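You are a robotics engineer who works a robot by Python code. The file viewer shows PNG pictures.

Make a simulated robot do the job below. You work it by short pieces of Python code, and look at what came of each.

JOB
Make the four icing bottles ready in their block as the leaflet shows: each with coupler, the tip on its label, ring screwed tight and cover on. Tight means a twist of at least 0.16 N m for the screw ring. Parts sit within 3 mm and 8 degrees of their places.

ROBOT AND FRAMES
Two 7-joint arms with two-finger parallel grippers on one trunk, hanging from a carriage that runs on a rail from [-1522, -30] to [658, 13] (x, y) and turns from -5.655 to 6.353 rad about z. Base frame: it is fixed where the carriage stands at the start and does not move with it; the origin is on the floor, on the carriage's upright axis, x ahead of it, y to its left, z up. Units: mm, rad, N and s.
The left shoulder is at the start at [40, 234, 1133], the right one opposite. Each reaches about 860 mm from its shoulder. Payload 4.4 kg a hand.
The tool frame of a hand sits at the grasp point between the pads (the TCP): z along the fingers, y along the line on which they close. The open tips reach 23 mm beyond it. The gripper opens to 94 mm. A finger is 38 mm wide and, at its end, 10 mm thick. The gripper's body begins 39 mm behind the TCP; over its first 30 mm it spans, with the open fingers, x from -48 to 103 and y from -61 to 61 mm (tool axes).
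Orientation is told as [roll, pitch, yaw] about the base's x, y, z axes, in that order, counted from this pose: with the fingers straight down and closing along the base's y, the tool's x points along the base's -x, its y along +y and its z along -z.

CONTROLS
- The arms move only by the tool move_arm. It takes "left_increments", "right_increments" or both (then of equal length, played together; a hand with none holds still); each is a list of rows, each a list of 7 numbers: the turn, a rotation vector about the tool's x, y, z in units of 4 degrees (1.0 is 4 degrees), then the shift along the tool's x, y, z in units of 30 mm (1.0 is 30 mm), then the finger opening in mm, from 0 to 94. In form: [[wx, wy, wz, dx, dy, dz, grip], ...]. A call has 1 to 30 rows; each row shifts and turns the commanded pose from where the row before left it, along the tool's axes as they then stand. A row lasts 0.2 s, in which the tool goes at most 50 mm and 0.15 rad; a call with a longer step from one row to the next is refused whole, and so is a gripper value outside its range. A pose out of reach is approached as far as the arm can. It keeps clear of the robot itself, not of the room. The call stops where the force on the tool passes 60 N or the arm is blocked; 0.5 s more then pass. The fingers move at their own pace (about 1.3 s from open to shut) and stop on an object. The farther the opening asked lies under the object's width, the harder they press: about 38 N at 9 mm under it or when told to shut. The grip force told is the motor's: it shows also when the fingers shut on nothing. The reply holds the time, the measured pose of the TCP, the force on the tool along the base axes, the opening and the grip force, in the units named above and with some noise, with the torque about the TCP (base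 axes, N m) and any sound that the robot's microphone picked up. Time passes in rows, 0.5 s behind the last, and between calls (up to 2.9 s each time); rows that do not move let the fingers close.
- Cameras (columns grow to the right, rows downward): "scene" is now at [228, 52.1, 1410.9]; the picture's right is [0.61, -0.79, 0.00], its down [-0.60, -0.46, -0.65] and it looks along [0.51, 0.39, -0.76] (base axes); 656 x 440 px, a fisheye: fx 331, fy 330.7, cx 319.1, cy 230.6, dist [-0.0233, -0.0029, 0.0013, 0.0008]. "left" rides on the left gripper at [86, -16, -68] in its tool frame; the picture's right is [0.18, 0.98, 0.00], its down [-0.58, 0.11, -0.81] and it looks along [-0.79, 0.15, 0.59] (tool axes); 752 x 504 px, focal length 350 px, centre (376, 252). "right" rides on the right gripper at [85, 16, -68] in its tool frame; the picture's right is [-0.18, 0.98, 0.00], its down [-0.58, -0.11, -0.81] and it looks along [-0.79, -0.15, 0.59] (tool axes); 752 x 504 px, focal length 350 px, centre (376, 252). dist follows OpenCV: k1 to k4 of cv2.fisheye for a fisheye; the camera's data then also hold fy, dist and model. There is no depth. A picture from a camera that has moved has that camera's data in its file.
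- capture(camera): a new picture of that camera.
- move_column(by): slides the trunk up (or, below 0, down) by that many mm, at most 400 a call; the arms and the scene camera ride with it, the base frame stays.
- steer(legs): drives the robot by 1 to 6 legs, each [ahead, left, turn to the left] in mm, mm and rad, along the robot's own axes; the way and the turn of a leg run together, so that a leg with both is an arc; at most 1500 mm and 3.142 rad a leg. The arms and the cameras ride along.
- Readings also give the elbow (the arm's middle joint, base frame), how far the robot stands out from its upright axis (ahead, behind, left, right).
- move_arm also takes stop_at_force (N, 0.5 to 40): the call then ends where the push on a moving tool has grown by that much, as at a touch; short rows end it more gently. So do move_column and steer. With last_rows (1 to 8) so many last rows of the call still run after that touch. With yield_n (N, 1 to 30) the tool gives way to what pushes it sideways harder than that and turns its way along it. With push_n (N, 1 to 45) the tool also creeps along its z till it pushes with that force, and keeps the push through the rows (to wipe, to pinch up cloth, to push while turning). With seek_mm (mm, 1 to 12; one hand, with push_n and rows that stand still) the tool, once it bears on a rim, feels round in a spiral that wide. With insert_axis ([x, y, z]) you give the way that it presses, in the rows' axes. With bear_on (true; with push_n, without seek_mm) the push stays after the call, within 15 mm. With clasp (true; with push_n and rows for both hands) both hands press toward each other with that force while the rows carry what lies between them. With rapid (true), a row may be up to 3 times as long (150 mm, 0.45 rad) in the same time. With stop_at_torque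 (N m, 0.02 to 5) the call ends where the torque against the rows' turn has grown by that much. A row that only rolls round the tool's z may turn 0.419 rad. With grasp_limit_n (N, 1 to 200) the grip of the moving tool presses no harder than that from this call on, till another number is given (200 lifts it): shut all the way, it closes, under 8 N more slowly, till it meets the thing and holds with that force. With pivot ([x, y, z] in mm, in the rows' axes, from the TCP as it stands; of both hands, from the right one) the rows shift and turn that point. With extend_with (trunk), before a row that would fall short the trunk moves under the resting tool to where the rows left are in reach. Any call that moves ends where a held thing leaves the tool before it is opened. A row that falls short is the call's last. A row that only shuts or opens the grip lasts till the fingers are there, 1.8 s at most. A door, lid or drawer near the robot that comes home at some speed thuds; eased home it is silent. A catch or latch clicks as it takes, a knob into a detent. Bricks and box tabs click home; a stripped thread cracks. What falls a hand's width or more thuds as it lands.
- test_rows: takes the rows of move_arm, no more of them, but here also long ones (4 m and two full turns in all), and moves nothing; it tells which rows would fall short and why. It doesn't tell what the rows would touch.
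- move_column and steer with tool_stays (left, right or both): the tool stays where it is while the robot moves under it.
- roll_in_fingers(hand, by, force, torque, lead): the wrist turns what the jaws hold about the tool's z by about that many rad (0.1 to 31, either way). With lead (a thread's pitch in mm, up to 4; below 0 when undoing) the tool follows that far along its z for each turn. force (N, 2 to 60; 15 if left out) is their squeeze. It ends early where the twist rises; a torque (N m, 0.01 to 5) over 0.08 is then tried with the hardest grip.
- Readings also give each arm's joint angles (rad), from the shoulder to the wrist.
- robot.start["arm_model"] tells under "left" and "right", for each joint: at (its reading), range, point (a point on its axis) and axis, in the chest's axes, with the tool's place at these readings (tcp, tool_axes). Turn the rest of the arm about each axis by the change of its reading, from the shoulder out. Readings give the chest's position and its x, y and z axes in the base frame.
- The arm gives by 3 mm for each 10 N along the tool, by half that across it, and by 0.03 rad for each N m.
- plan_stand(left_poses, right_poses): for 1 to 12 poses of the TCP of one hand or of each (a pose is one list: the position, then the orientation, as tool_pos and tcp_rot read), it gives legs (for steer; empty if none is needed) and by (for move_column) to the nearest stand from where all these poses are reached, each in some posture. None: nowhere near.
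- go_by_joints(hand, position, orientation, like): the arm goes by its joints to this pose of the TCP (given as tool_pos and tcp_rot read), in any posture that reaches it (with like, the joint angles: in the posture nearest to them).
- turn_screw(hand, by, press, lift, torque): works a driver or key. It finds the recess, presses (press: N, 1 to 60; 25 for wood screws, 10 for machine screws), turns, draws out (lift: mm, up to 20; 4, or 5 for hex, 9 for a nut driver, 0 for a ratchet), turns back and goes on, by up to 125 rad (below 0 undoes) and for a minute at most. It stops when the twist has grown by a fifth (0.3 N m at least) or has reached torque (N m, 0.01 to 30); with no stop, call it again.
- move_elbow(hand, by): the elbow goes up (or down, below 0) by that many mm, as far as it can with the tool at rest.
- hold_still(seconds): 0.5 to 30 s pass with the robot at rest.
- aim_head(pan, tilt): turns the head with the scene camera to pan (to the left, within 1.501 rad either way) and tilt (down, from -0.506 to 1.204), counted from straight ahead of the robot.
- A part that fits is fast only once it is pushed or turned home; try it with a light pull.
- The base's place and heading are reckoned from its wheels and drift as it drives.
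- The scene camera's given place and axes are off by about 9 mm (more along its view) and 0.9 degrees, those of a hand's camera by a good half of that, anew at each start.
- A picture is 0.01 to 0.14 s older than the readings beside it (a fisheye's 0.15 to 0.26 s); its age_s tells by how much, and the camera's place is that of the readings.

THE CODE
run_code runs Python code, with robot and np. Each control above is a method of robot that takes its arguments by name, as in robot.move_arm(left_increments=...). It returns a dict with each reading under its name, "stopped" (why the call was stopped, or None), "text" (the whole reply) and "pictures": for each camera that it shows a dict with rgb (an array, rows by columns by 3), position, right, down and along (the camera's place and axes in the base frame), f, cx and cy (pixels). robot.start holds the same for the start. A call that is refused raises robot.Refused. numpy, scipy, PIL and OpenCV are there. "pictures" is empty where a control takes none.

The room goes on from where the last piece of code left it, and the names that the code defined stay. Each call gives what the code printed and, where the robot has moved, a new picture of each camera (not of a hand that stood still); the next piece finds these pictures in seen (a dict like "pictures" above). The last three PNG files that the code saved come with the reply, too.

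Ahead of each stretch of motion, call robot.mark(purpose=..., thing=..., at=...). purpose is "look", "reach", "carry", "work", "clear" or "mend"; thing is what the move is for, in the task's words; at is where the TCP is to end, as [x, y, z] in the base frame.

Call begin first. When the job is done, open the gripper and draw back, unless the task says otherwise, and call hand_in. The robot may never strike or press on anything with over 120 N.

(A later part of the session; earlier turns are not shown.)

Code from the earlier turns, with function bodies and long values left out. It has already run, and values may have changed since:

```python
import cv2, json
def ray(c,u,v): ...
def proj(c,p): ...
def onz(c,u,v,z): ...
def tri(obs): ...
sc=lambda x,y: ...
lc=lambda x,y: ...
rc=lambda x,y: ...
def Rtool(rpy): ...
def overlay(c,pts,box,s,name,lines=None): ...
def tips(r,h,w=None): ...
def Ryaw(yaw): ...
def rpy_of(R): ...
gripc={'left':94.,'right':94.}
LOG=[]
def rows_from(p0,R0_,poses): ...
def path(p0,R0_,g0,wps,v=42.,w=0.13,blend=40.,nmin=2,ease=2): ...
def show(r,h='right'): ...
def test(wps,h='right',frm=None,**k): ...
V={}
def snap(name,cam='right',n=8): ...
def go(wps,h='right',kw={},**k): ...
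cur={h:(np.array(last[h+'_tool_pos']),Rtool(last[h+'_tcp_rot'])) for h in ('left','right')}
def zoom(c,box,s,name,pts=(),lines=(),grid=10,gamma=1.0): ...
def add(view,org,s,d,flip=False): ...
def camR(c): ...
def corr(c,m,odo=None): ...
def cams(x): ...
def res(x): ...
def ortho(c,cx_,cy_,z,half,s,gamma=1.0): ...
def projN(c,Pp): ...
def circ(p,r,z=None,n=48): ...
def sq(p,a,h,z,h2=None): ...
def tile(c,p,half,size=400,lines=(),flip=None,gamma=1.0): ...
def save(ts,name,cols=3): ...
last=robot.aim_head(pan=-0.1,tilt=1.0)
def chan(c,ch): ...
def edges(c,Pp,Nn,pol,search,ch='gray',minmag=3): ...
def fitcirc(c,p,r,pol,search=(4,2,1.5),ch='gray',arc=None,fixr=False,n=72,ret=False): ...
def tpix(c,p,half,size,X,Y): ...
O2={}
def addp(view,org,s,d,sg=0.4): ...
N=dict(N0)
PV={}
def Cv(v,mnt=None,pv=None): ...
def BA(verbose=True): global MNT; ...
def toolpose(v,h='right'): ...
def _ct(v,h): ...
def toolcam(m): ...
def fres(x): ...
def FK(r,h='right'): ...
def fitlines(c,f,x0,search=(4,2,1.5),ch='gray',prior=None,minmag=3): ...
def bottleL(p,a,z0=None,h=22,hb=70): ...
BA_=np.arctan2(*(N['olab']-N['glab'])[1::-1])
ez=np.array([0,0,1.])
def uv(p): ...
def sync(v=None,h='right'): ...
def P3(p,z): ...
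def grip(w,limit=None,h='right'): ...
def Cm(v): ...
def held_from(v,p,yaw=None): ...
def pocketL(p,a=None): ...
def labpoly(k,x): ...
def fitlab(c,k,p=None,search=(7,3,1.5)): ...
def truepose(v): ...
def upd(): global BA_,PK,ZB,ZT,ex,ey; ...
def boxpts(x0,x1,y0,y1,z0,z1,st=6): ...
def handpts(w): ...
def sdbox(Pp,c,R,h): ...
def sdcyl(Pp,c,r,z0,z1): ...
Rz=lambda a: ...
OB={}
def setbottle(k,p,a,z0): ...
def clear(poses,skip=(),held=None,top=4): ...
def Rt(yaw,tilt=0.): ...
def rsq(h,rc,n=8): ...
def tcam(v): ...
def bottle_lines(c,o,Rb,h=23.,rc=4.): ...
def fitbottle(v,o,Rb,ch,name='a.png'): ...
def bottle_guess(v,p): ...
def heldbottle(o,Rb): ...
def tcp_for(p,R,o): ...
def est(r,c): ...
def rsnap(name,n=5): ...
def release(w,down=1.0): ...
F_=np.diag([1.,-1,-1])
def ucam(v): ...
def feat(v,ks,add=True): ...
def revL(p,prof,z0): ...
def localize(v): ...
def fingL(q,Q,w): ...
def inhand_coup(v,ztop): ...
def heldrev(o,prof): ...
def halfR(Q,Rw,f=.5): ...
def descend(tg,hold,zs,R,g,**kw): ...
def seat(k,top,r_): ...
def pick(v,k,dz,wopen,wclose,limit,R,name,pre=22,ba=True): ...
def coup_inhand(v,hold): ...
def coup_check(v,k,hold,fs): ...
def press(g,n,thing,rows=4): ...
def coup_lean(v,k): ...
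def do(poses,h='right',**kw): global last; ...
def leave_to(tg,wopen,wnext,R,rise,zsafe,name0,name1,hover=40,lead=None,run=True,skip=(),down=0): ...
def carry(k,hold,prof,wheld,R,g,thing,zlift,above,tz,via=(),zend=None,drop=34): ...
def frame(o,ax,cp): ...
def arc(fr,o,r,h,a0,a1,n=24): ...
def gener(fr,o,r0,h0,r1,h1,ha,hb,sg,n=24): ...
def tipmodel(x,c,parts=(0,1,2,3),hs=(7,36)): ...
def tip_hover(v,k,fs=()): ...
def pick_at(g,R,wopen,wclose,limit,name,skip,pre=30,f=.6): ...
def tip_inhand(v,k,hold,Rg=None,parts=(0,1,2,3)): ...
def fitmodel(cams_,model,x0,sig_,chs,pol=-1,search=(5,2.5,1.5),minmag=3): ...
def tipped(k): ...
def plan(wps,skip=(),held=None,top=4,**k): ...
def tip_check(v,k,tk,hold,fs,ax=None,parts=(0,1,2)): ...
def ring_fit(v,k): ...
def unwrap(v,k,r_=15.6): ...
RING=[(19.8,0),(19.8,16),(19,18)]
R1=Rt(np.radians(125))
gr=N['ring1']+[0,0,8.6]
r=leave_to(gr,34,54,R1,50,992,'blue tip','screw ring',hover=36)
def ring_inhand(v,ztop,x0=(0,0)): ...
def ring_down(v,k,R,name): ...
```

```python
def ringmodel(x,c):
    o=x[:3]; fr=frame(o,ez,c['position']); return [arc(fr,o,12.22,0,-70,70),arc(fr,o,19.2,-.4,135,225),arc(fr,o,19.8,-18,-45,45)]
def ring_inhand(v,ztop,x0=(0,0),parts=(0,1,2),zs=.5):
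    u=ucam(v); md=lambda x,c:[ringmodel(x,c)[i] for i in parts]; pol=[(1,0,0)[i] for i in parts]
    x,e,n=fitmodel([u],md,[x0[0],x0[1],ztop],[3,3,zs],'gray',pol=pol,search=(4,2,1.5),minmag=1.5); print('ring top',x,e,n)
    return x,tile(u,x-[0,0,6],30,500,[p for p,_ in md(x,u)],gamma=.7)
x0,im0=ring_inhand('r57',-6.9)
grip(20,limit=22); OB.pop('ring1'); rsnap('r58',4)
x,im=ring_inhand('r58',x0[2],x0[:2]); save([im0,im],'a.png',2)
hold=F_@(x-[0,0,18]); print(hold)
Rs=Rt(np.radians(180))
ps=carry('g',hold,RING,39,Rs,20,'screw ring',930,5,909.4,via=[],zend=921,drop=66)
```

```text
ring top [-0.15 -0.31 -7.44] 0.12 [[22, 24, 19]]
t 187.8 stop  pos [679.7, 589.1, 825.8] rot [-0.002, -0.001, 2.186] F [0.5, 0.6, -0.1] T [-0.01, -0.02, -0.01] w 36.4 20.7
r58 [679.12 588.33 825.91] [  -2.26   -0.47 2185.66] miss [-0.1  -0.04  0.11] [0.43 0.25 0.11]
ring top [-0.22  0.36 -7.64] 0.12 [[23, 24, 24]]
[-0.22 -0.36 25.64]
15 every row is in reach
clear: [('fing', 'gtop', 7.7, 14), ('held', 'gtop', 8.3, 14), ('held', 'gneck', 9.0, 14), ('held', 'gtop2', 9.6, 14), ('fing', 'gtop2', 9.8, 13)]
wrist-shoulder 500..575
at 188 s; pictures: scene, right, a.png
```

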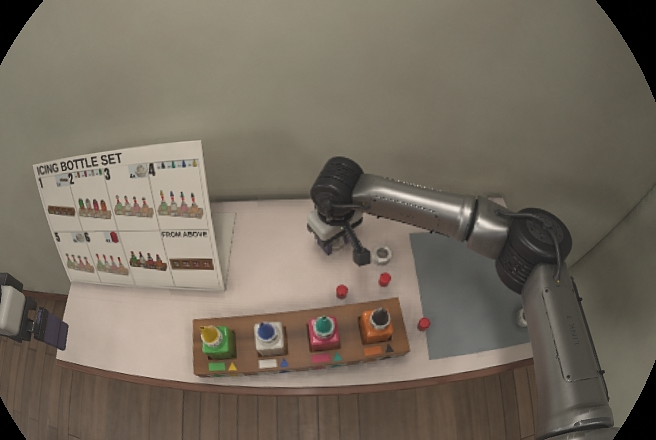

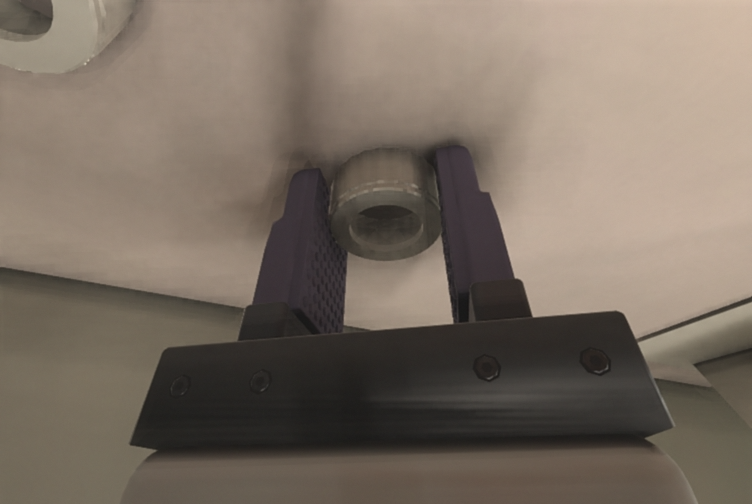

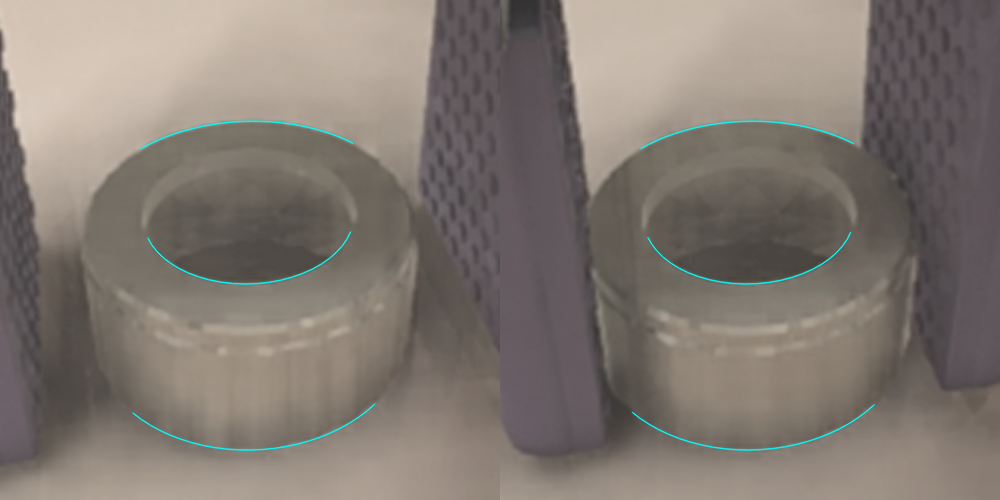

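```python
r=do(ps); print(r['right_joint angles'],r["right joints allow a turn about the tool's z of"]); rsnap('r59',6)
c=Cv('r59'); tg=N['gC']; q,Q=cur['right']; print('foot',q+Q@hold-P3(tg,909.4))
def stackL(k): 
    o=N[k+'C']; return [circ(o,3.8,948),circ(o,15.6,892.6)[:],circ(o,15.4,909.4)]
save([tile(c,P3(tg,915),40,700,stackL('g')+[sq(N['gN'],BA_,22.5,885)],gamma=.7),tile(c,P3(tg,915),40,700,gamma=.7)],'a.png',2)
```

```text
t 191.2 stop  pos [470.9, 362.0, 942.6] rot [0.0, -0.001, 3.13] F [0.0, -0.5, 0.4] T [-0.01, 0.05, 0.0] w 36.4 21.3
[1.501, -0.103, -1.573, 1.71, -1.639, 1.587, -2.822] [5.934, -0.175]
r59 [471.34 360.49 942.44] [  -0.64    0.94 3133.13] miss [-3.69  2.01  2.4 ] [ 0.64 -0.95 -8.46]
foot [-3.66  1.88  7.4 ]
at 191 s; pictures: scene, right, a.png
```

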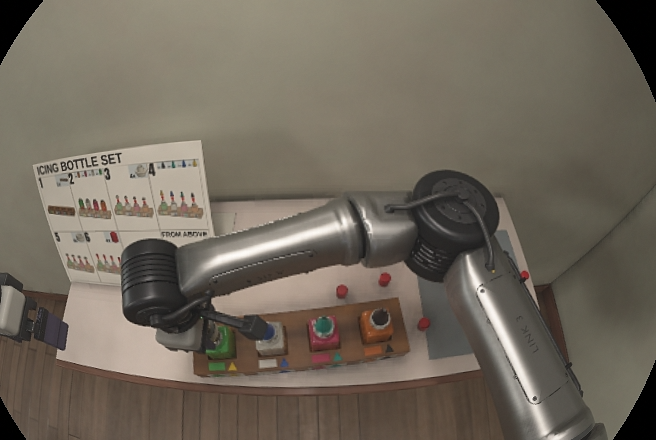

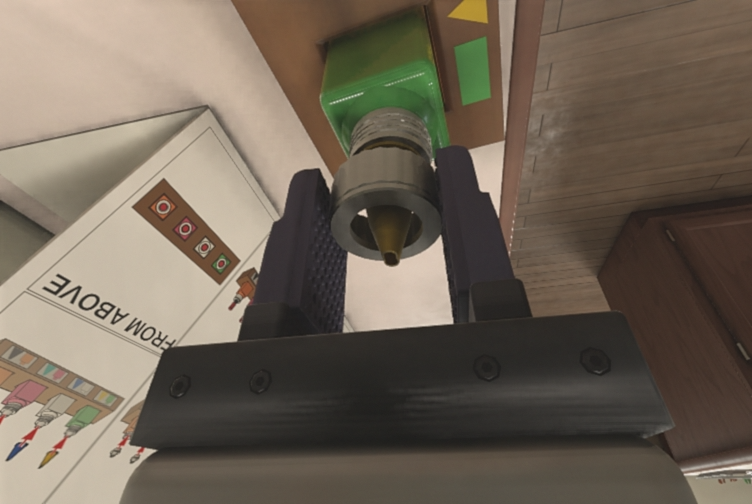

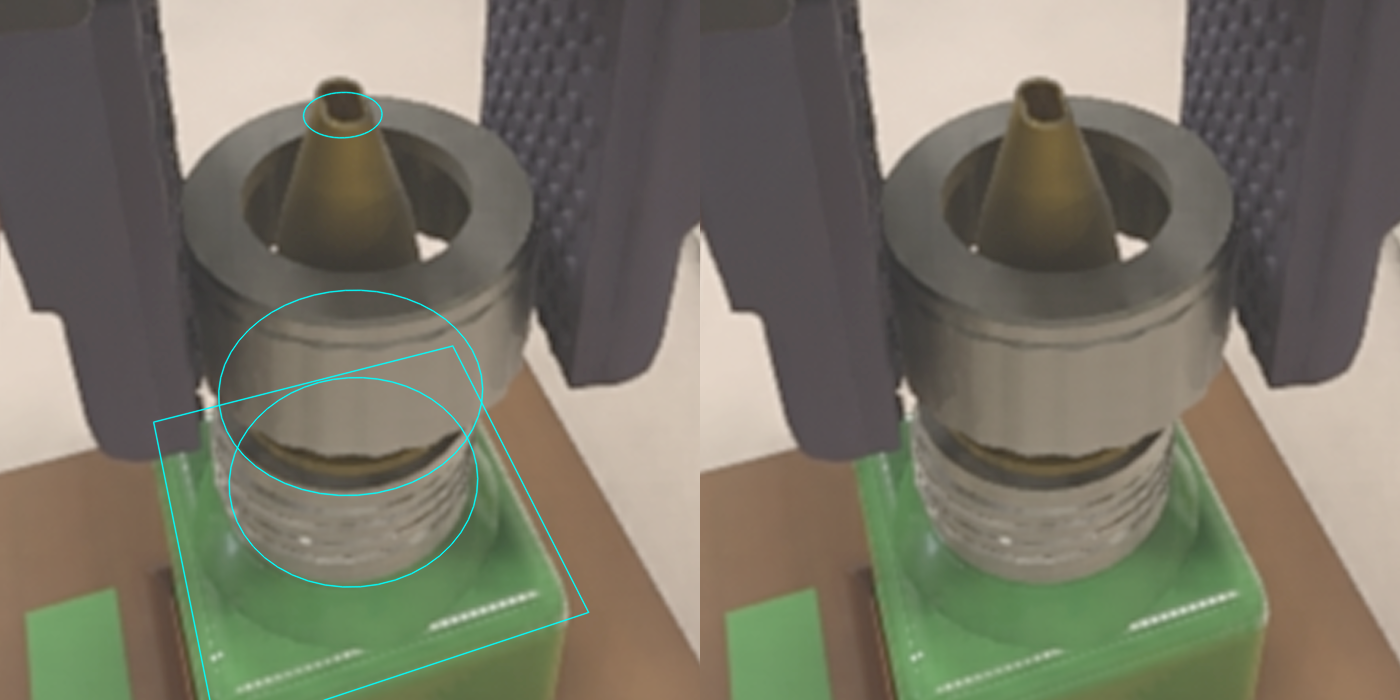

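```python
BCH=dict(g=[-1,1,0],p=[1,-1,0],o=[1,0,-1],w='gray')
def neckfit(v,k,zb=892.6,rb=15.3):
    c=Cv(v); o=N[k+'C']
    fa=fitcirc(c,P3(o,909.4),15.4,0,search=(3,2,1.5),arc=(-45,45),fixr=True)
    fb=fitcirc(c,P3(o,zb),rb,1 if k!='w' else 0,ch=BCH[k],search=(4,2,1.5),arc=(-70,70),fixr=True)
    u=(c['position']-o)*[1,1,0]; u/=np.linalg.norm(u); w=np.cross(ez,u)
    print(v,k,*[(n,np.array([(f[0]-o)@u,(f[0]-o)@w]),round(f[2],2),f[3]) for n,f in(('flange',fa),('neckbase',fb)) if f]); return fa,fb
for v,k in(('r50','g'),('r54','p'),('r54','g'),('r46','p'),('r46','o'),('r41','o'),('r54','w')): neckfit(v,k)
feat('r59',['glab','ytri']); O2['r59','leaf']=(208,104.5,.8); cur['right']=q,Q=localize('r59'); print(PV['r59'],q)
fa,fb=neckfit('r59','g')
x,im=ring_inhand('r59',-7.6,F_@hold,parts=(0,1))
save([tile(Cv('r59'),P3(tg,905),30,500,[circ(fa[0],15.4),circ(fb[0],15.3)],gamma=.7),im],'a.png',2)
```

```text
r50 g ('flange', array([0.1 , 0.09]), 0.08, 59) ('neckbase', array([0.68, 0.29]), 0.11, 72)
r54 p ('flange', array([-1.53, -0.44]), 0.21, 72) ('neckbase', array([ 0.93, -0.08]), 0.09, 72)
r54 g ('flange', array([0.26, 0.18]), 0.08, 72) ('neckbase', array([ 0.57, -0.03]), 0.1, 72)
r46 p ('flange', array([ 0.01, -0.13]), 0.08, 72) ('neckbase', array([ 0.7 , -0.18]), 0.11, 72)
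r46 o ('flange', array([-0.86, -0.39]), 0.22, 69) ('neckbase', array([0.59, 0.02]), 0.1, 72)
r41 o ('flange', array([0.63, 0.44]), 0.08, 72) ('neckbase', array([0.37, 0.04]), 0.1, 72)
r54 w ('flange', array([ 0.09, -0.33]), 0.09, 65) ('neckbase', array([-0.71,  1.36]), 0.39, 58)
r59 glab [-0.68 -0.64  0.04] (-0.008, 0.0, [20, 20, 20, 20]) ok
r59 ytri [-0.78 -0.63  0.05] (0.003, 0.09, [10, 8, 20]) ok
[-0.66 -0.27 -0.52 -0.   -0.   -0.  ] [472.03 361.04 942.53]
r59 g ('flange', array([-0.07,  0.12]), 0.09, 72) ('neckbase', array([ 0.37, -0.28]), 0.1, 72)
ring top [-0.2   0.4  -7.69] 0.1 [[20, 20]]
at 191 s; pictures: a.png
```

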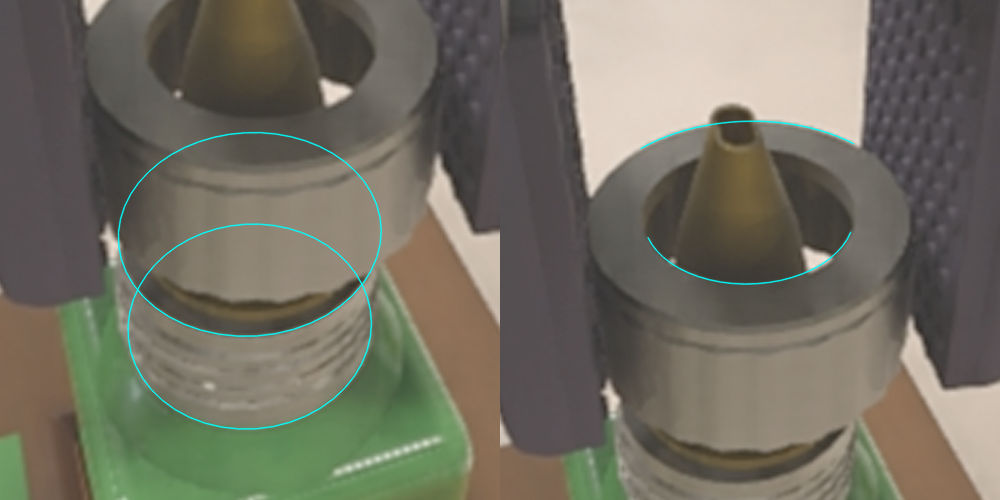

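```python
print(q+Q@hold-tg)
Rs=halfR(Q,Rt(rpy_of(Q)[2]),.7)
descend(tg,hold,[915.5,913.5,912,911.3],Rs,20); rsnap('r60',5)
def ring_check(v,k,fs,hold):
    feat(v,fs)
    if any(vv==v for vv,_ in O2): cur['right']=localize(v)
    q,Q=cur['right']; fa,fb=neckfit(v,k); c=Cv(v); u=(c['position']-N[k+'C'])*[1,1,0]; u/=np.linalg.norm(u)
    x,im=ring_inhand(v,18-hold[2],F_@hold,parts=(0,1),zs=.1); h=F_@(x-[0,0,18]); t=N[k+'C']
    print('foot',q+Q@h-P3(t,909.4),'neck by base',fb[0]-.6*u-t,'tilt',rpy_of(Q)[:2]*1e3)
    save([tile(c,P3(t,905),30,500,[circ(fb[0],15.3)],gamma=.7),im],'a.png',2); return h
ring_check('r60','g',['glab','ytri'],hold);
```

```text
[-2.96  2.45 -3.35]
t 192.3 stop  pos [476.7, 358.9, 936.0] rot [0.0, -0.001, 3.13] F [-1.1, -0.8, 0.7] T [0.0, 0.02, -0.04] w 36.4 21.3
r60 [476.36 357.29 936.24] [  -0.33    2.63 3131.51] miss [ 1.34 -1.32 -0.69] [-0.12 -2.31 -2.06]
r60 glab [-0.23 -0.64  0.04] (-0.011, 0.01, [20, 20, 20, 20]) ok
r60 ytri [-0.39 -0.68  0.05] (0.003, 0.09, [20, 20, 20]) ok
r60 g ('neckbase', array([ 0.63, -0.27]), 0.19, 72)
ring top [-0.17  0.38 -7.64] 0.1 [[21, 17]]
foot [ 1.74 -0.69  1.14] neck by base [ -0.02  -0.27 -27.64] tilt [-0.66  2.75]
at 192 s; pictures: scene, right, a.png
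```

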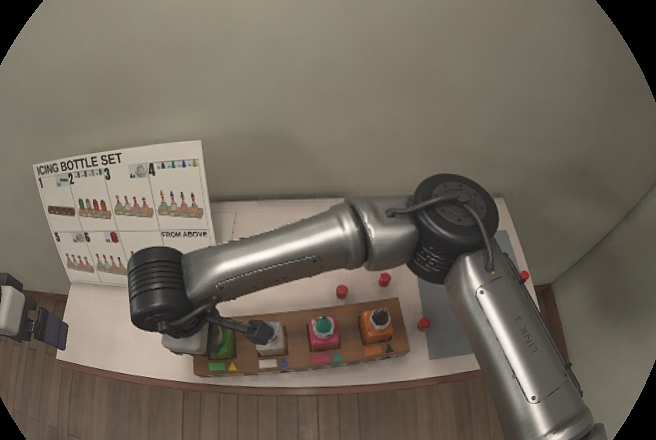

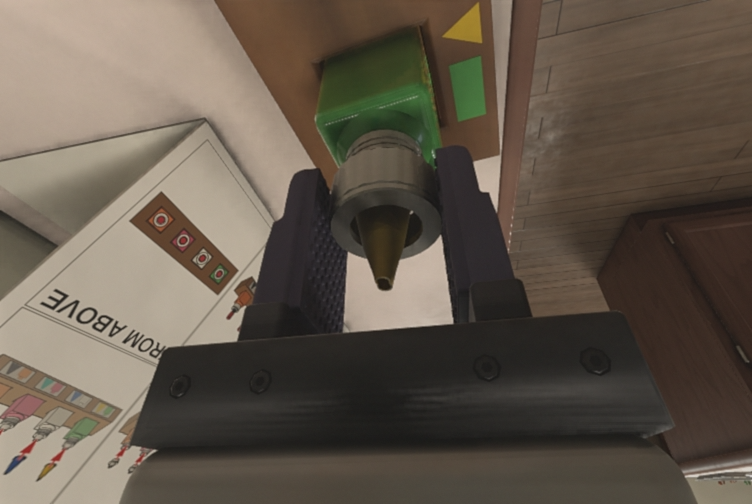

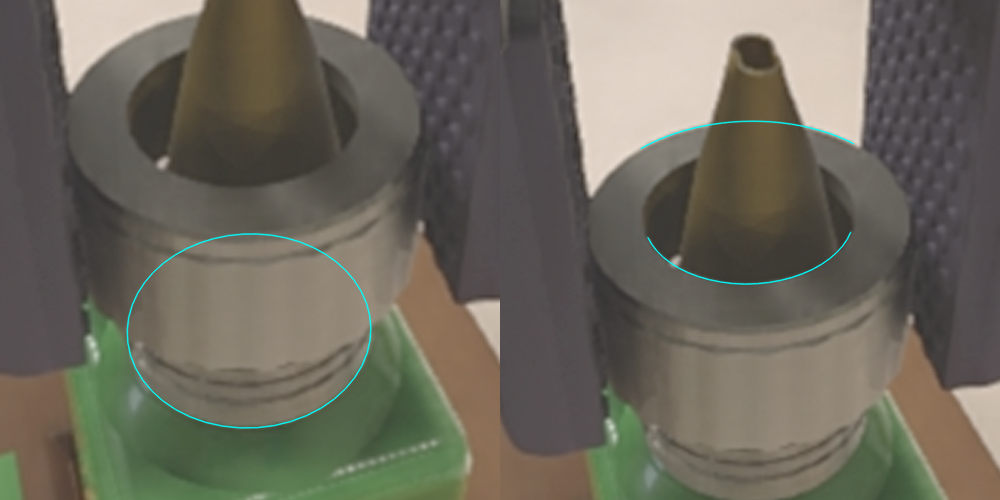

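```python
q,Q=cur['right']; ft=q+Q@hold; t2=ft+(P3(tg,0)+[0,-.15,0]-P3(ft,0))*0.7
r=descend(t2,hold,[910.3,909.5,908.5,907.2,906,904.5,903,901.5,900,898.5,897,895.5],Q,20,stop_at_force=3); rsnap('r61',5)
ring_check('r61','g',['glab','ytri'],hold);
```

```text
t 194.4 stop stopped in row 8 (right hand): the force on the tool changed by as much as  pos [475.3, 358.9, 930.3] rot [-0.001, -0.001, 3.13] F [0.8, -0.7, 1.0] T [0.02, 0.01, -0.01] w 36.4 20.9
NOTE ["stopped in row 8 (right hand): the force on the tool changed by as much as was asked; the commanded pose now lies on the row's line, as far along as the tool got"]
r61 [474.36 357.5  929.79] [  -0.5    2.1 3132. ] miss [-0.94 -1.4  -0.51] [-0.53 -3.1   2.  ]
r61 glab [-0.55 -0.89  0.04] (-0.008, 0.01, [20, 20, 20, 20]) ok
r61 ytri [-0.64 -0.92  0.05] (0.006, 0.09, [20, 20, 20]) ok
r61 g ('neckbase', array([ 1.16, -0.28]), 0.14, 72)
ring top [-0.11  0.39 -7.64] 0.11 [[22, 13]]
foot [-0.03 -0.27 -5.47] neck by base [  0.51  -0.38 -27.64] tilt [-0.93  2.35]
at 194 s; pictures: scene, right, a.png
```

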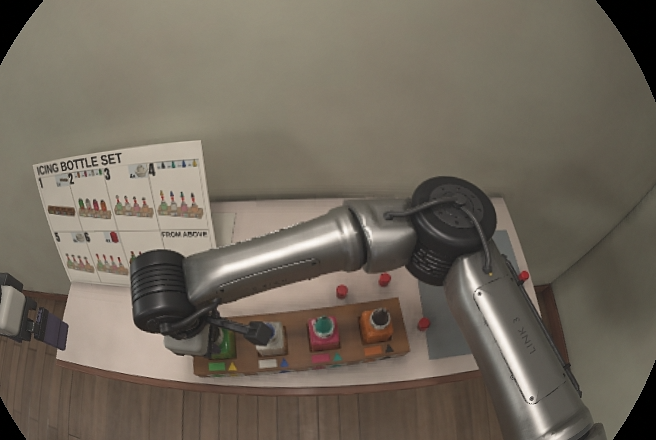

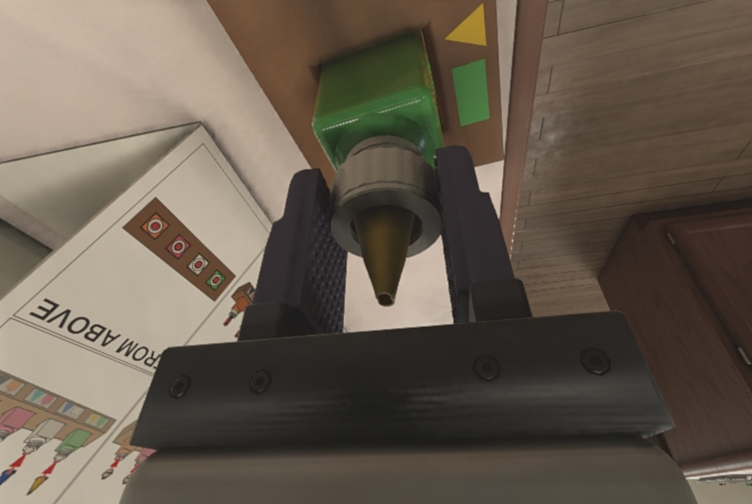

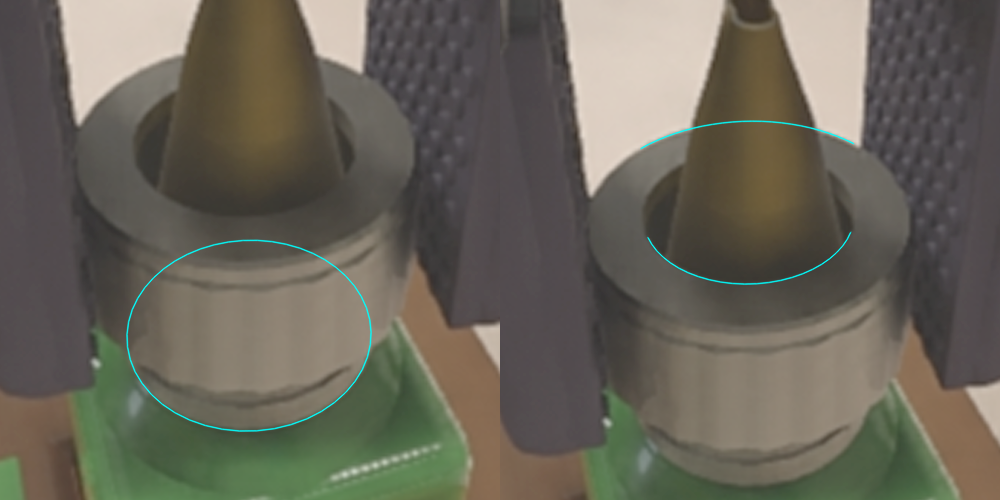

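```python
def rollrows(total,vmax=.4):
    n=2
    while True:
        sp=np.array([min(1,(i+1)/2.2,(n-i)/2.2) for i in range(n)])
        if sp.sum()*vmax>=abs(total): break
        n+=1
    return sp/sp.sum()*total
def roll(total,g,vmax=.4,**kw):
    p,R=cur['right']; poses=[(p.copy(),R@Rz(a),g) for a in np.cumsum(rollrows(total,vmax))]
    j0=last['right_joint angles'][6]; z0=last['right_tool_pos'][2]; r=do(poses,**kw)
    print('rolled %.2f'%(r['right_joint angles'][6]-j0),'dz %.1f'%(r['right_tool_pos'][2]-z0),'j7',r['right_joint angles'][6]); return r
robot.mark(purpose='work',thing='screw ring',at=[474.8,358.8,926])
r=roll(5.7,20,push_n=4,stop_at_torque=0.12); rsnap('r62',5)
q,Q=cur['right']; print('foot',q+Q@hold-P3(tg,909.4))
```

```text
t 198.5 stop  pos [474.3, 358.8, 926.7] rot [0.003, -0.006, -2.567] F [0.4, -0.5, 3.1] T [0.04, -0.01, 0.03] w 36.4 21.1
rolled 5.64 dz -3.6 j7 2.833
r62 [474.03 357.2  926.81] [    3.24    -2.95 -2568.33] miss [-0.27 -1.6   0.11] [ 1.46 -2.69 -1.33]
foot [-1.18 -1.71 -8.22]
at 199 s; pictures: scene, right
```

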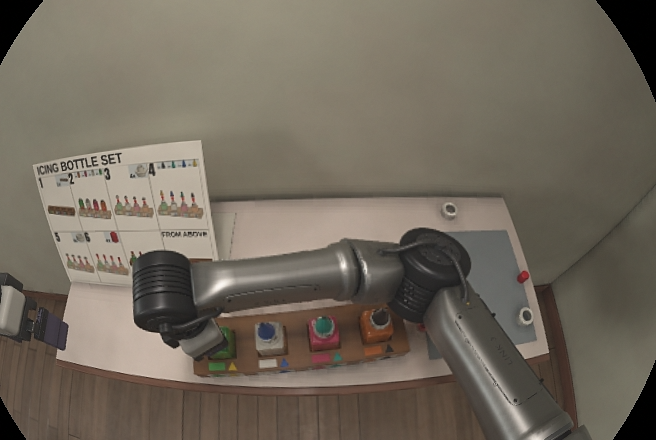

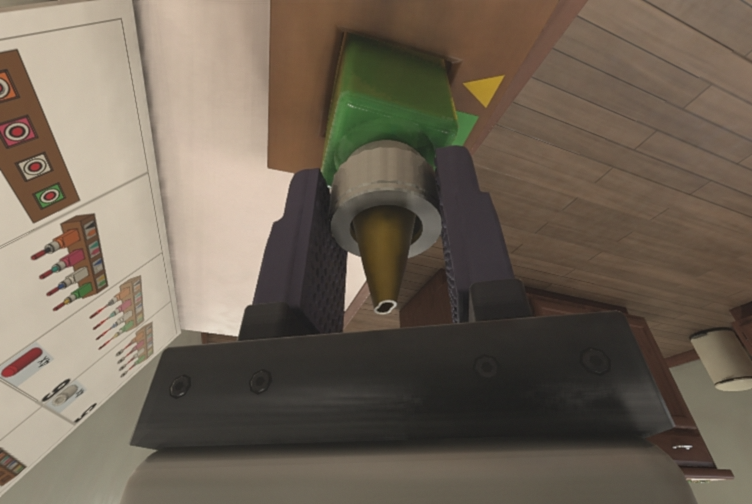

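```python
def rewind(j_to=-2.8,g=20,wopen=49):
    p,R=cur['right']; tot=j_to-last['right_joint angles'][6]
    poses=[(p.copy(),R,wopen)]+[(p.copy(),R@Rz(a),wopen) for a in np.cumsum(rollrows(tot,.41))]; poses.append((p.copy(),poses[-1][1],g))
    r=do(poses); print('j7',r['right_joint angles'][6]); return r
rewind(); rsnap('r63',4); ring_check('r63','g',['glab','ytri'],hold);
```

```text
t 204.4 stop  pos [475.7, 358.9, 925.3] rot [0.003, -0.003, 3.07] F [-0.4, 0.0, -0.2] T [0.02, 0.04, 0.02] w 36.7 22.2
j7 -2.747
r63 [474.75 357.88 925.91] [   3.4    -0.83 3070.38] miss [ 0.71  0.68 -0.9 ] [0.99 0.37 5.7 ]
r63 glab [-0.14 -0.16  0.04] (-0.009, 0.1, [20, 20, 20, 20]) ok
r63 ytri [-0.25 -0.16  0.05] (0.004, 0.09, [20, 20, 20]) ok
r63 g ('neckbase', array([ 0.71, -0.76]), 0.22, 67)
ring top [-1.75  0.46 -7.6 ] 0.26 [[24, 11]]
foot [-1.59 -0.46 -9.09] neck by base [ -0.07  -0.77 -27.64] tilt [ 3.32 -0.76]
at 204 s; pictures: scene, right, a.png
```

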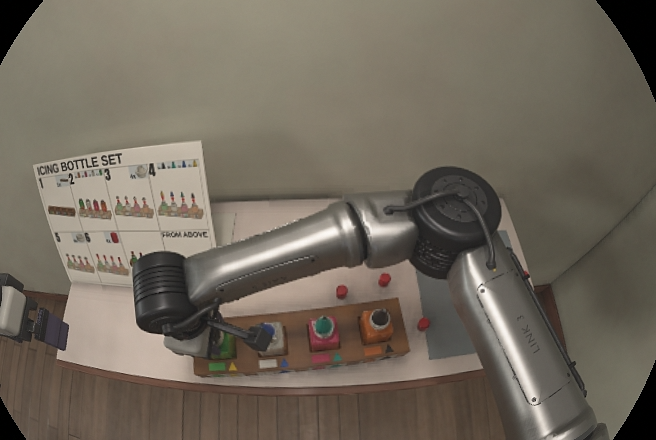

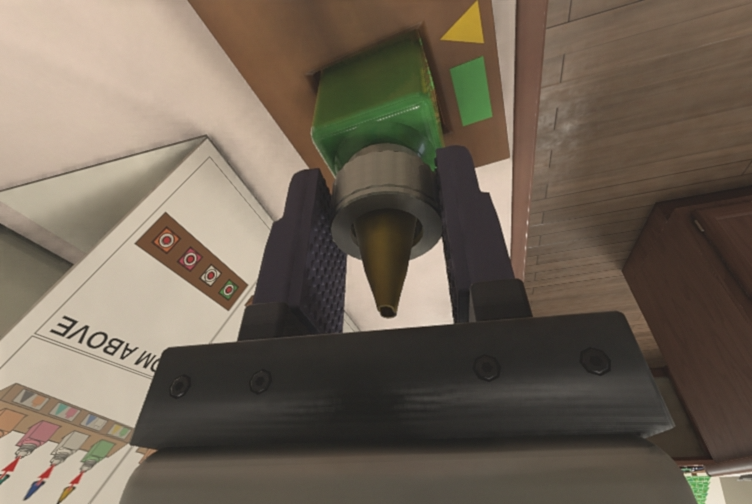

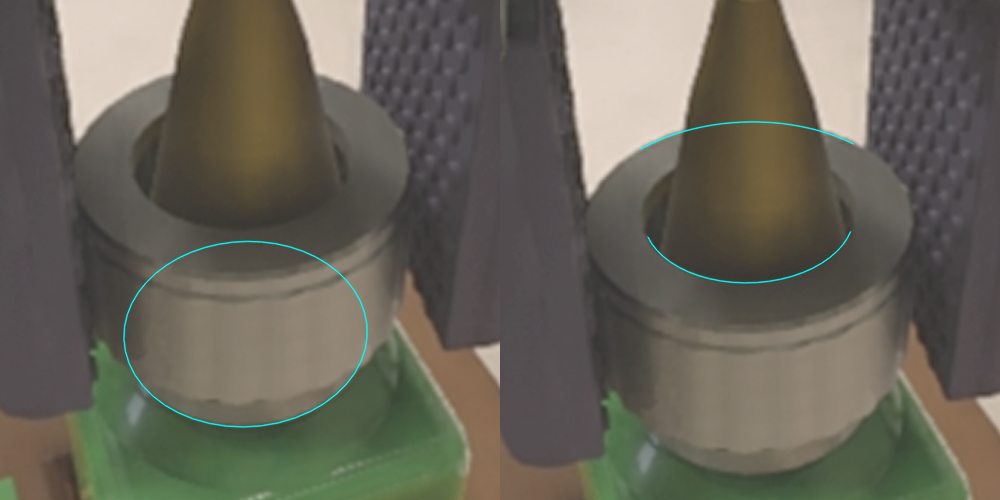

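```python
r=roll(5.6,20,vmax=.22,push_n=3,stop_at_torque=0.09,grasp_limit_n=11); rsnap('r64',4)
q,Q=cur['right']; print('foot',q+Q@[0,0,24.6]-P3(tg,909.4))
```

```text
t 210.2 stop  pos [475.5, 357.8, 923.1] rot [0.002, 0.002, -2.531] F [-0.4, -0.7, 3.3] T [-0.01, -0.01, 0.03] w 36.5 12.2
rolled 5.58 dz -2.2 j7 2.834
r64 [474.66 357.06 923.16] [    2.74     3.03 -2531.56] miss [-0.84 -0.74  0.06] [-0.02 -1.26 -0.57]
foot [ -0.06  -1.94 -10.84]
at 210 s; pictures: scene, right
```

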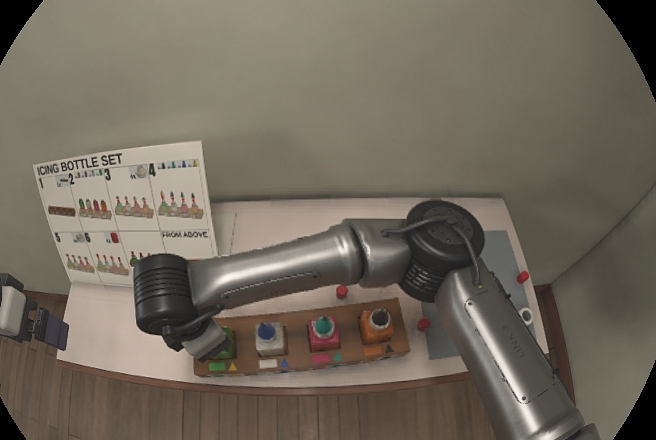

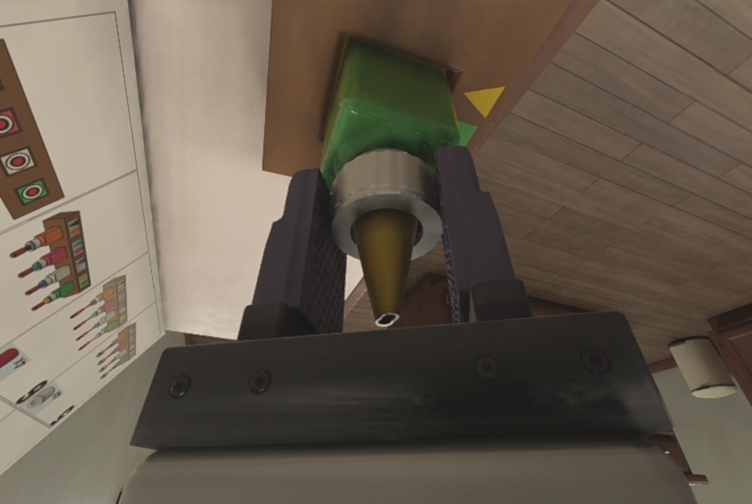

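```python
rewind()
r=roll(5.6,20,vmax=.22,push_n=3,stop_at_torque=0.09,grasp_limit_n=11); rsnap('r65',4)
q,Q=cur['right']; print('foot',q+Q@[0,0,24.]-P3(tg,909.4))
x,im=ring_inhand('r65',-6,(0,.4),parts=(0,1,2),zs=2); save([im],'a.png',1)
```

```text
t 215.5 stop  pos [474.8, 358.8, 922.6] rot [0.002, 0.002, 3.106] F [-0.6, 0.1, -0.4] T [0.05, 0.02, 0.01] w 37.1 10.4
j7 -2.784
t 221.3 stop  pos [473.8, 358.7, 920.3] rot [-0.002, -0.002, -2.5] F [0.4, -0.7, 1.8] T [-0.03, -0.04, -0.01] w 36.7 9.4
rolled 5.59 dz -2.3 j7 2.81
r65 [474.24 357.56 919.66] [   -0.48     1.73 -2501.4 ] miss [ 0.44 -1.14 -0.64] [ 1.01 -3.89 -1.4 ]
foot [ -0.55  -1.39 -13.74]
ring top [-0.6   0.33 -5.61] 0.19 [[23, 7, 24]]
at 221 s; pictures: scene, right, a.png
```

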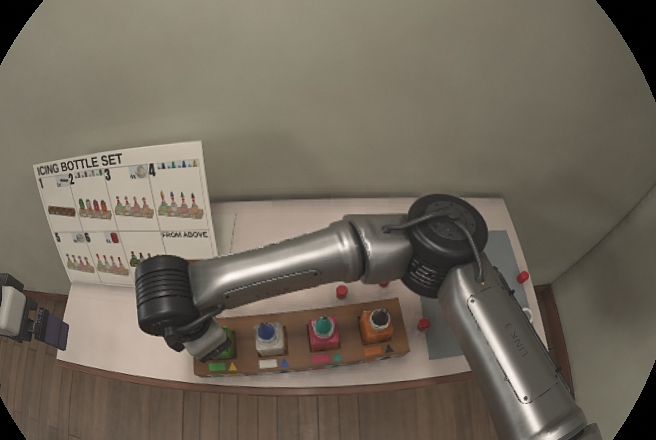

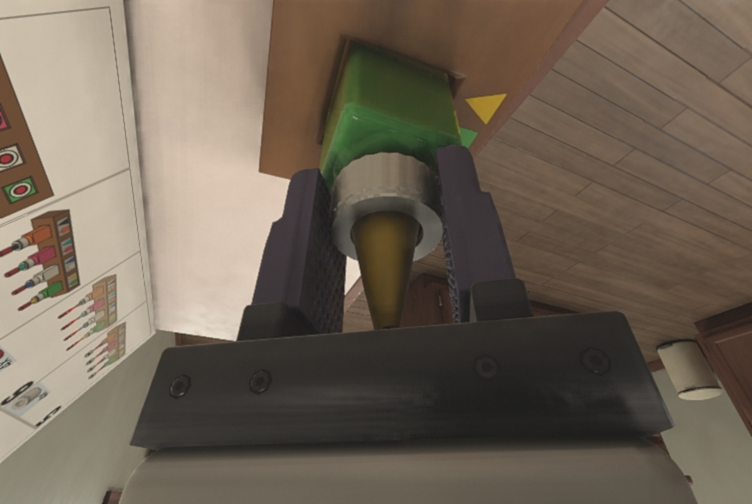

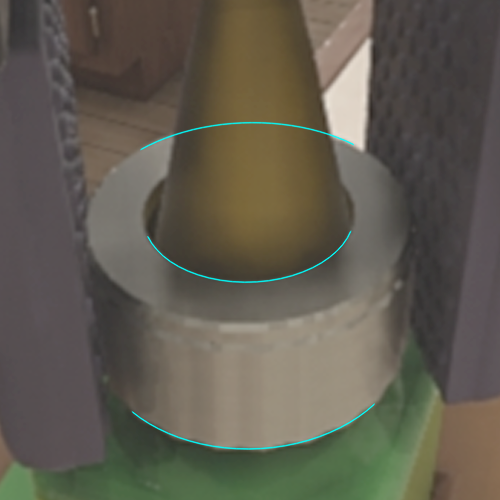

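```python
rewind()
r=roll(5.0,20,vmax=.19,push_n=3,stop_at_torque=0.09,grasp_limit_n=11); rsnap('r66',4)
x,im=ring_inhand('r66',-5.3,(0,.4),parts=(0,1,2),zs=2); save([im],'a.png',1); print('ring top z',cur['right'][0][2]+x[2])
```

```text
t 226.7 stop  pos [474.5, 357.1, 918.9] rot [0.0, 0.001, 3.117] F [-0.7, -0.3, 0.3] T [0.0, 0.02, 0.0] w 37.5 9.9
j7 -2.791
t 229.7 stop stopped in row 13 (right hand): the torque grew by the amount asked; the co pos [475.4, 358.2, 918.4] rot [0.004, 0.004, 1.179] F [-0.7, 0.2, 0.4] T [-0.04, 0.02, 0.01] w 37.7 9.6
NOTE ['stopped in row 13 (right hand): the torque grew by the amount asked; the commanded pose is now the measured one']
rolled 1.94 dz -0.5 j7 -0.855
r66 [474.91 357.77 917.8 ] [   3.87    3.7  1179.08] miss [-0.49 -0.43 -0.6 ] [ 0.23 -0.24  0.08]
ring top [-0.79  0.35 -4.61] 0.2 [[24, 8, 23]]
ring top z 913.1977035856901
at 230 s; pictures: scene, right, a.png
```

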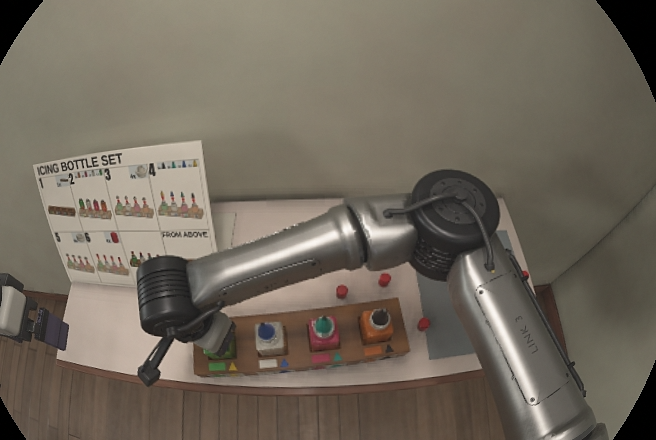

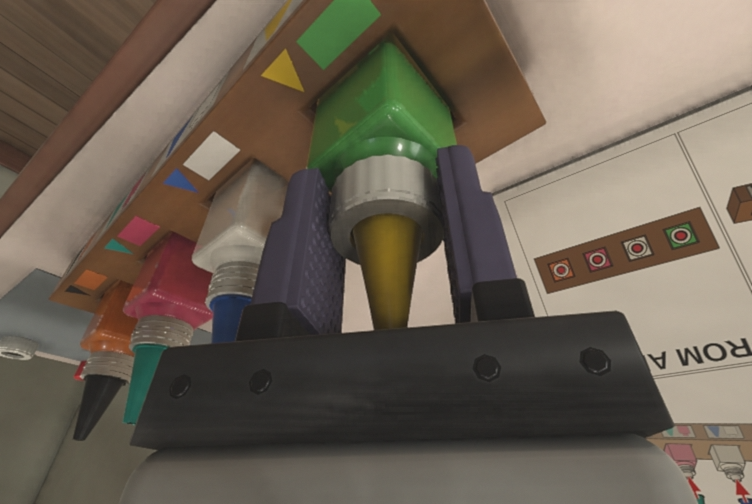

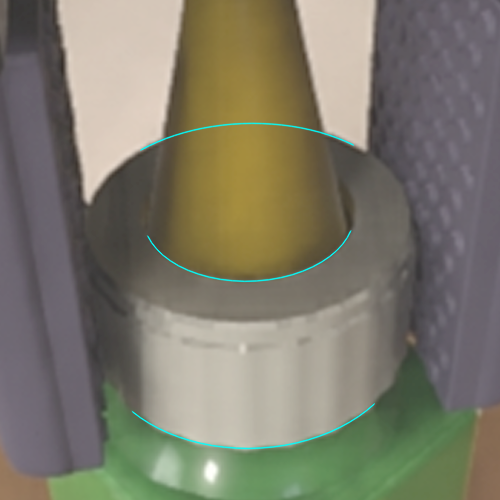

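```python
def tighten(tq=.24,n=14,step=.035,lim=22):
    p,R=cur['right']; j0=last['right_joint angles'][6]
    r=do([(p.copy(),R,20)]*2+[(p.copy(),R@Rz(step*(i+1)),20) for i in range(n)],stop_at_torque=tq,grasp_limit_n=lim)
    print('rolled %.3f'%(r['right_joint angles'][6]-j0)); return r
r=tighten(); rsnap('r67',4)
save([tile(ucam(v),np.array([0,0,-12.]),28,600,gamma=.8) for v in('r66','r67')],'a.png',2)
```

```text
t 233.3 stop  pos [475.2, 358.1, 918.2] rot [0.004, 0.003, 0.686] F [-0.3, 0.1, -0.2] T [-0.02, 0.01, 0.03] w 37.2 22.5
rolled 0.492
r67 [474.52 356.99 917.07] [  3.67   3.45 688.31] miss [-0.39 -0.78 -0.73] [ 2.58  0.01 -0.77]
at 233 s; pictures: scene, right, a.png
```

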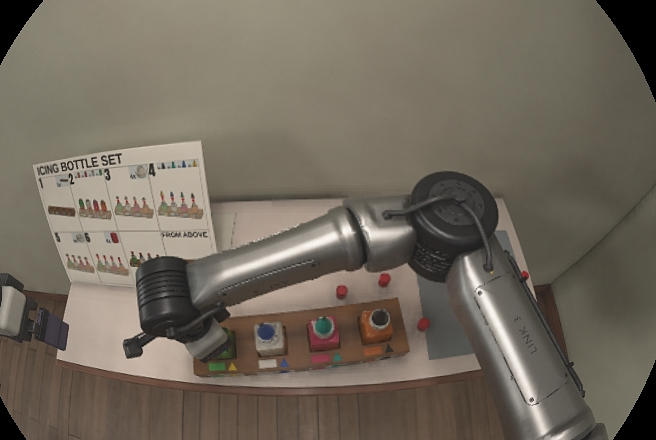

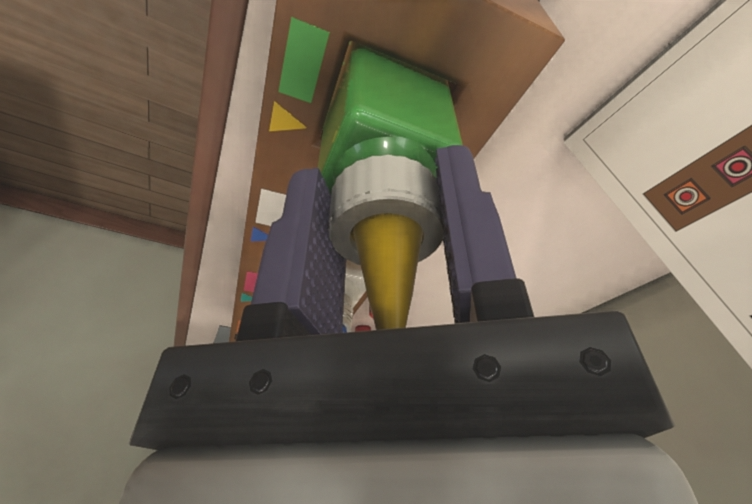

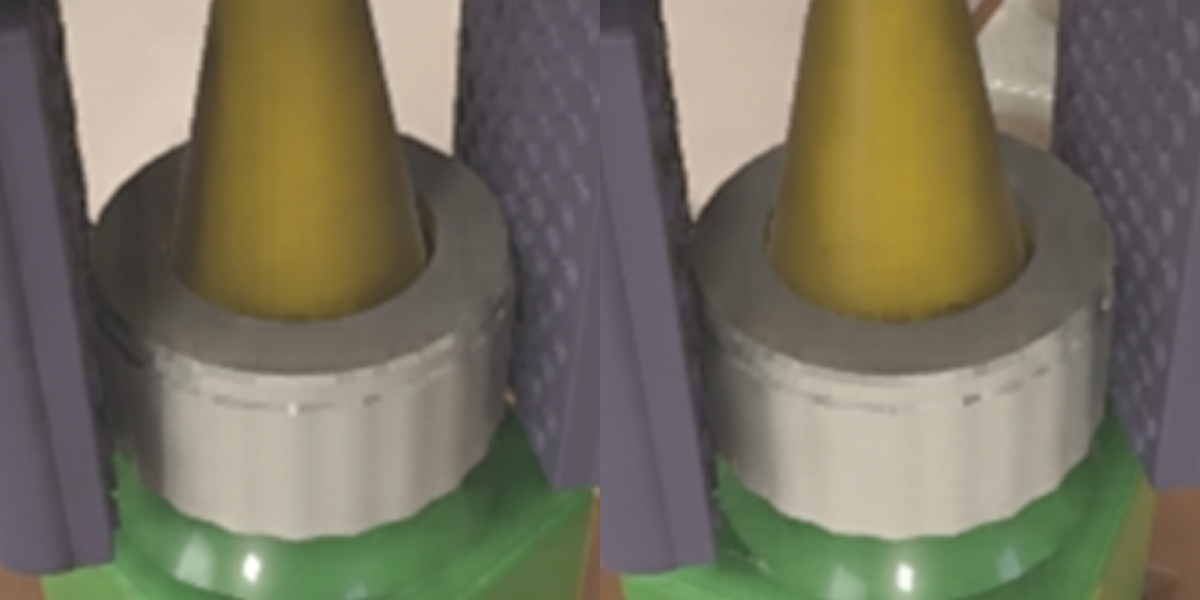

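```python
print(LOG[-1]['text'].split('\n')[-8:])
r=roll(2.8,20,vmax=.1,push_n=3,stop_at_torque=0.13,grasp_limit_n=15); rsnap('r68',4)
x,im=ring_inhand('r68',-4.6,(0,.4),parts=(0,2),zs=2); print('ring top z',cur['right'][0][2]+x[2])
save([tile(ucam(v),np.array([0,0,-12.]),28,600,gamma=.8) for v in('r67','r68')],'a.png',2)
```

```text
['right_elbow: [795.6, 432.8, 1104.0]', "right joints allow a turn about the tool's z of: [3.491, -2.618]", 'trunk travel left (down, up): [-346.0, 424.0]', 'robot x, y, heading: [650.3, 14.9, 1.635]', 'stands out: [472.0, 94.0, 680.0, 297.0]', 'chest position: [654.4, 12.9, 1128.4]', 'chest axes: [[-0.0678, 0.9977, 0.0], [-0.9977, -0.0678, -0.0001], [-0.0001, 0.0, 1.0]]', 'head pan, tilt: [-0.099, 1.002]']
t 234.6 stop stopped in row 5 (right hand): the torque grew by the amount asked; the com pos [474.7, 357.5, 917.5] rot [0.002, 0.004, 0.467] F [-0.8, -0.8, -0.3] T [-0.02, 0.01, -0.06] w 38.5 14.8
NOTE ['stopped in row 5 (right hand): the torque grew by the amount asked; the commanded pose is now the measured one']
rolled 0.22 dz -0.7 j7 -0.145
r68 [473.85 357.15 917.12] [  0.64   6.12 467.55] miss [-0.85 -0.35 -0.38] [-2.17  1.27  0.55]
ring top [-1.88  0.35 -4.66] 0.19 [[23, 24]]
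ring top z 912.4604742758445
at 235 s; pictures: scene, right, a.png
```

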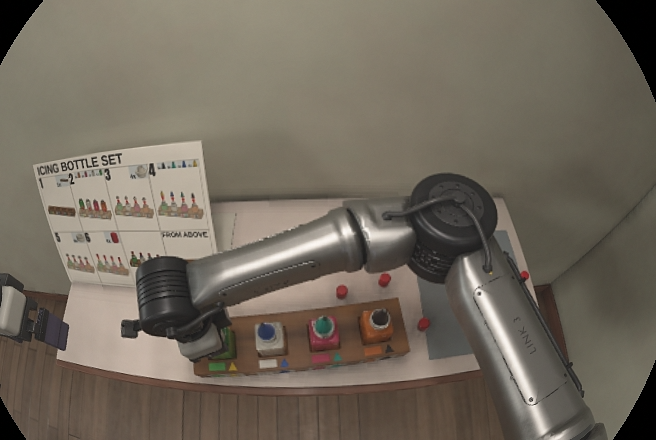

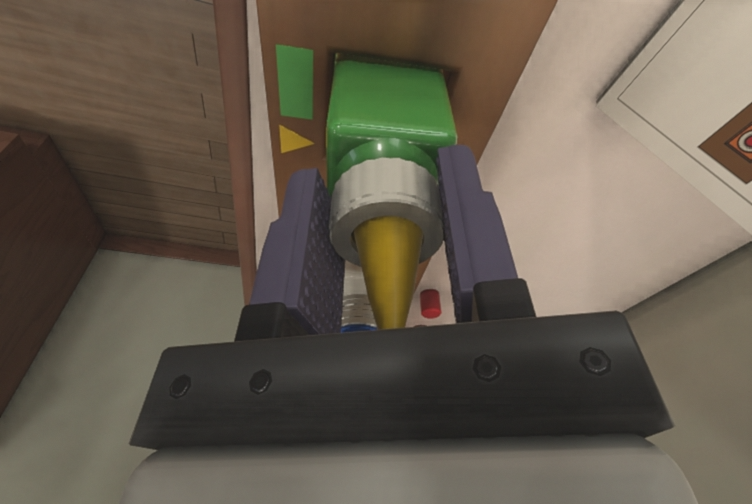

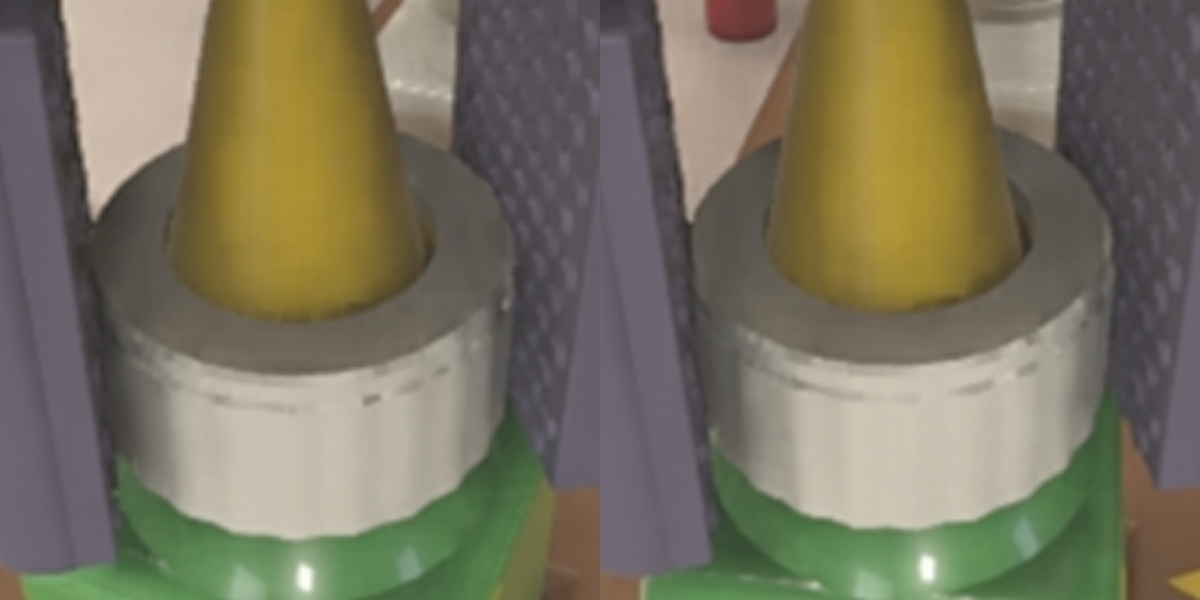

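```python
r=tighten(tq=.30,n=8,step=.025,lim=25); rsnap('r69',4)
save([tile(ucam(v),np.array([0,0,-12.]),28,600,gamma=.8) for v in('r68','r69')],'a.png',2)
```

```text
t 236.5 stop stopped in row 8 (right hand): the torque grew by the amount asked; the com pos [475.1, 357.9, 917.5] rot [0.0, 0.005, 0.383] F [0.3, -0.5, 0.3] T [0.03, -0.02, 0.01] w 38.5 22.8
NOTE ['stopped in row 8 (right hand): the torque grew by the amount asked; the commanded pose is now the measured one']
rolled 0.084
r69 [474.55 357.25 916.95] [ -0.37   5.8  379.99] miss [-0.55 -0.65 -0.55] [-0.65  0.61 -3.  ]
at 237 s; pictures: scene, right, a.png
```

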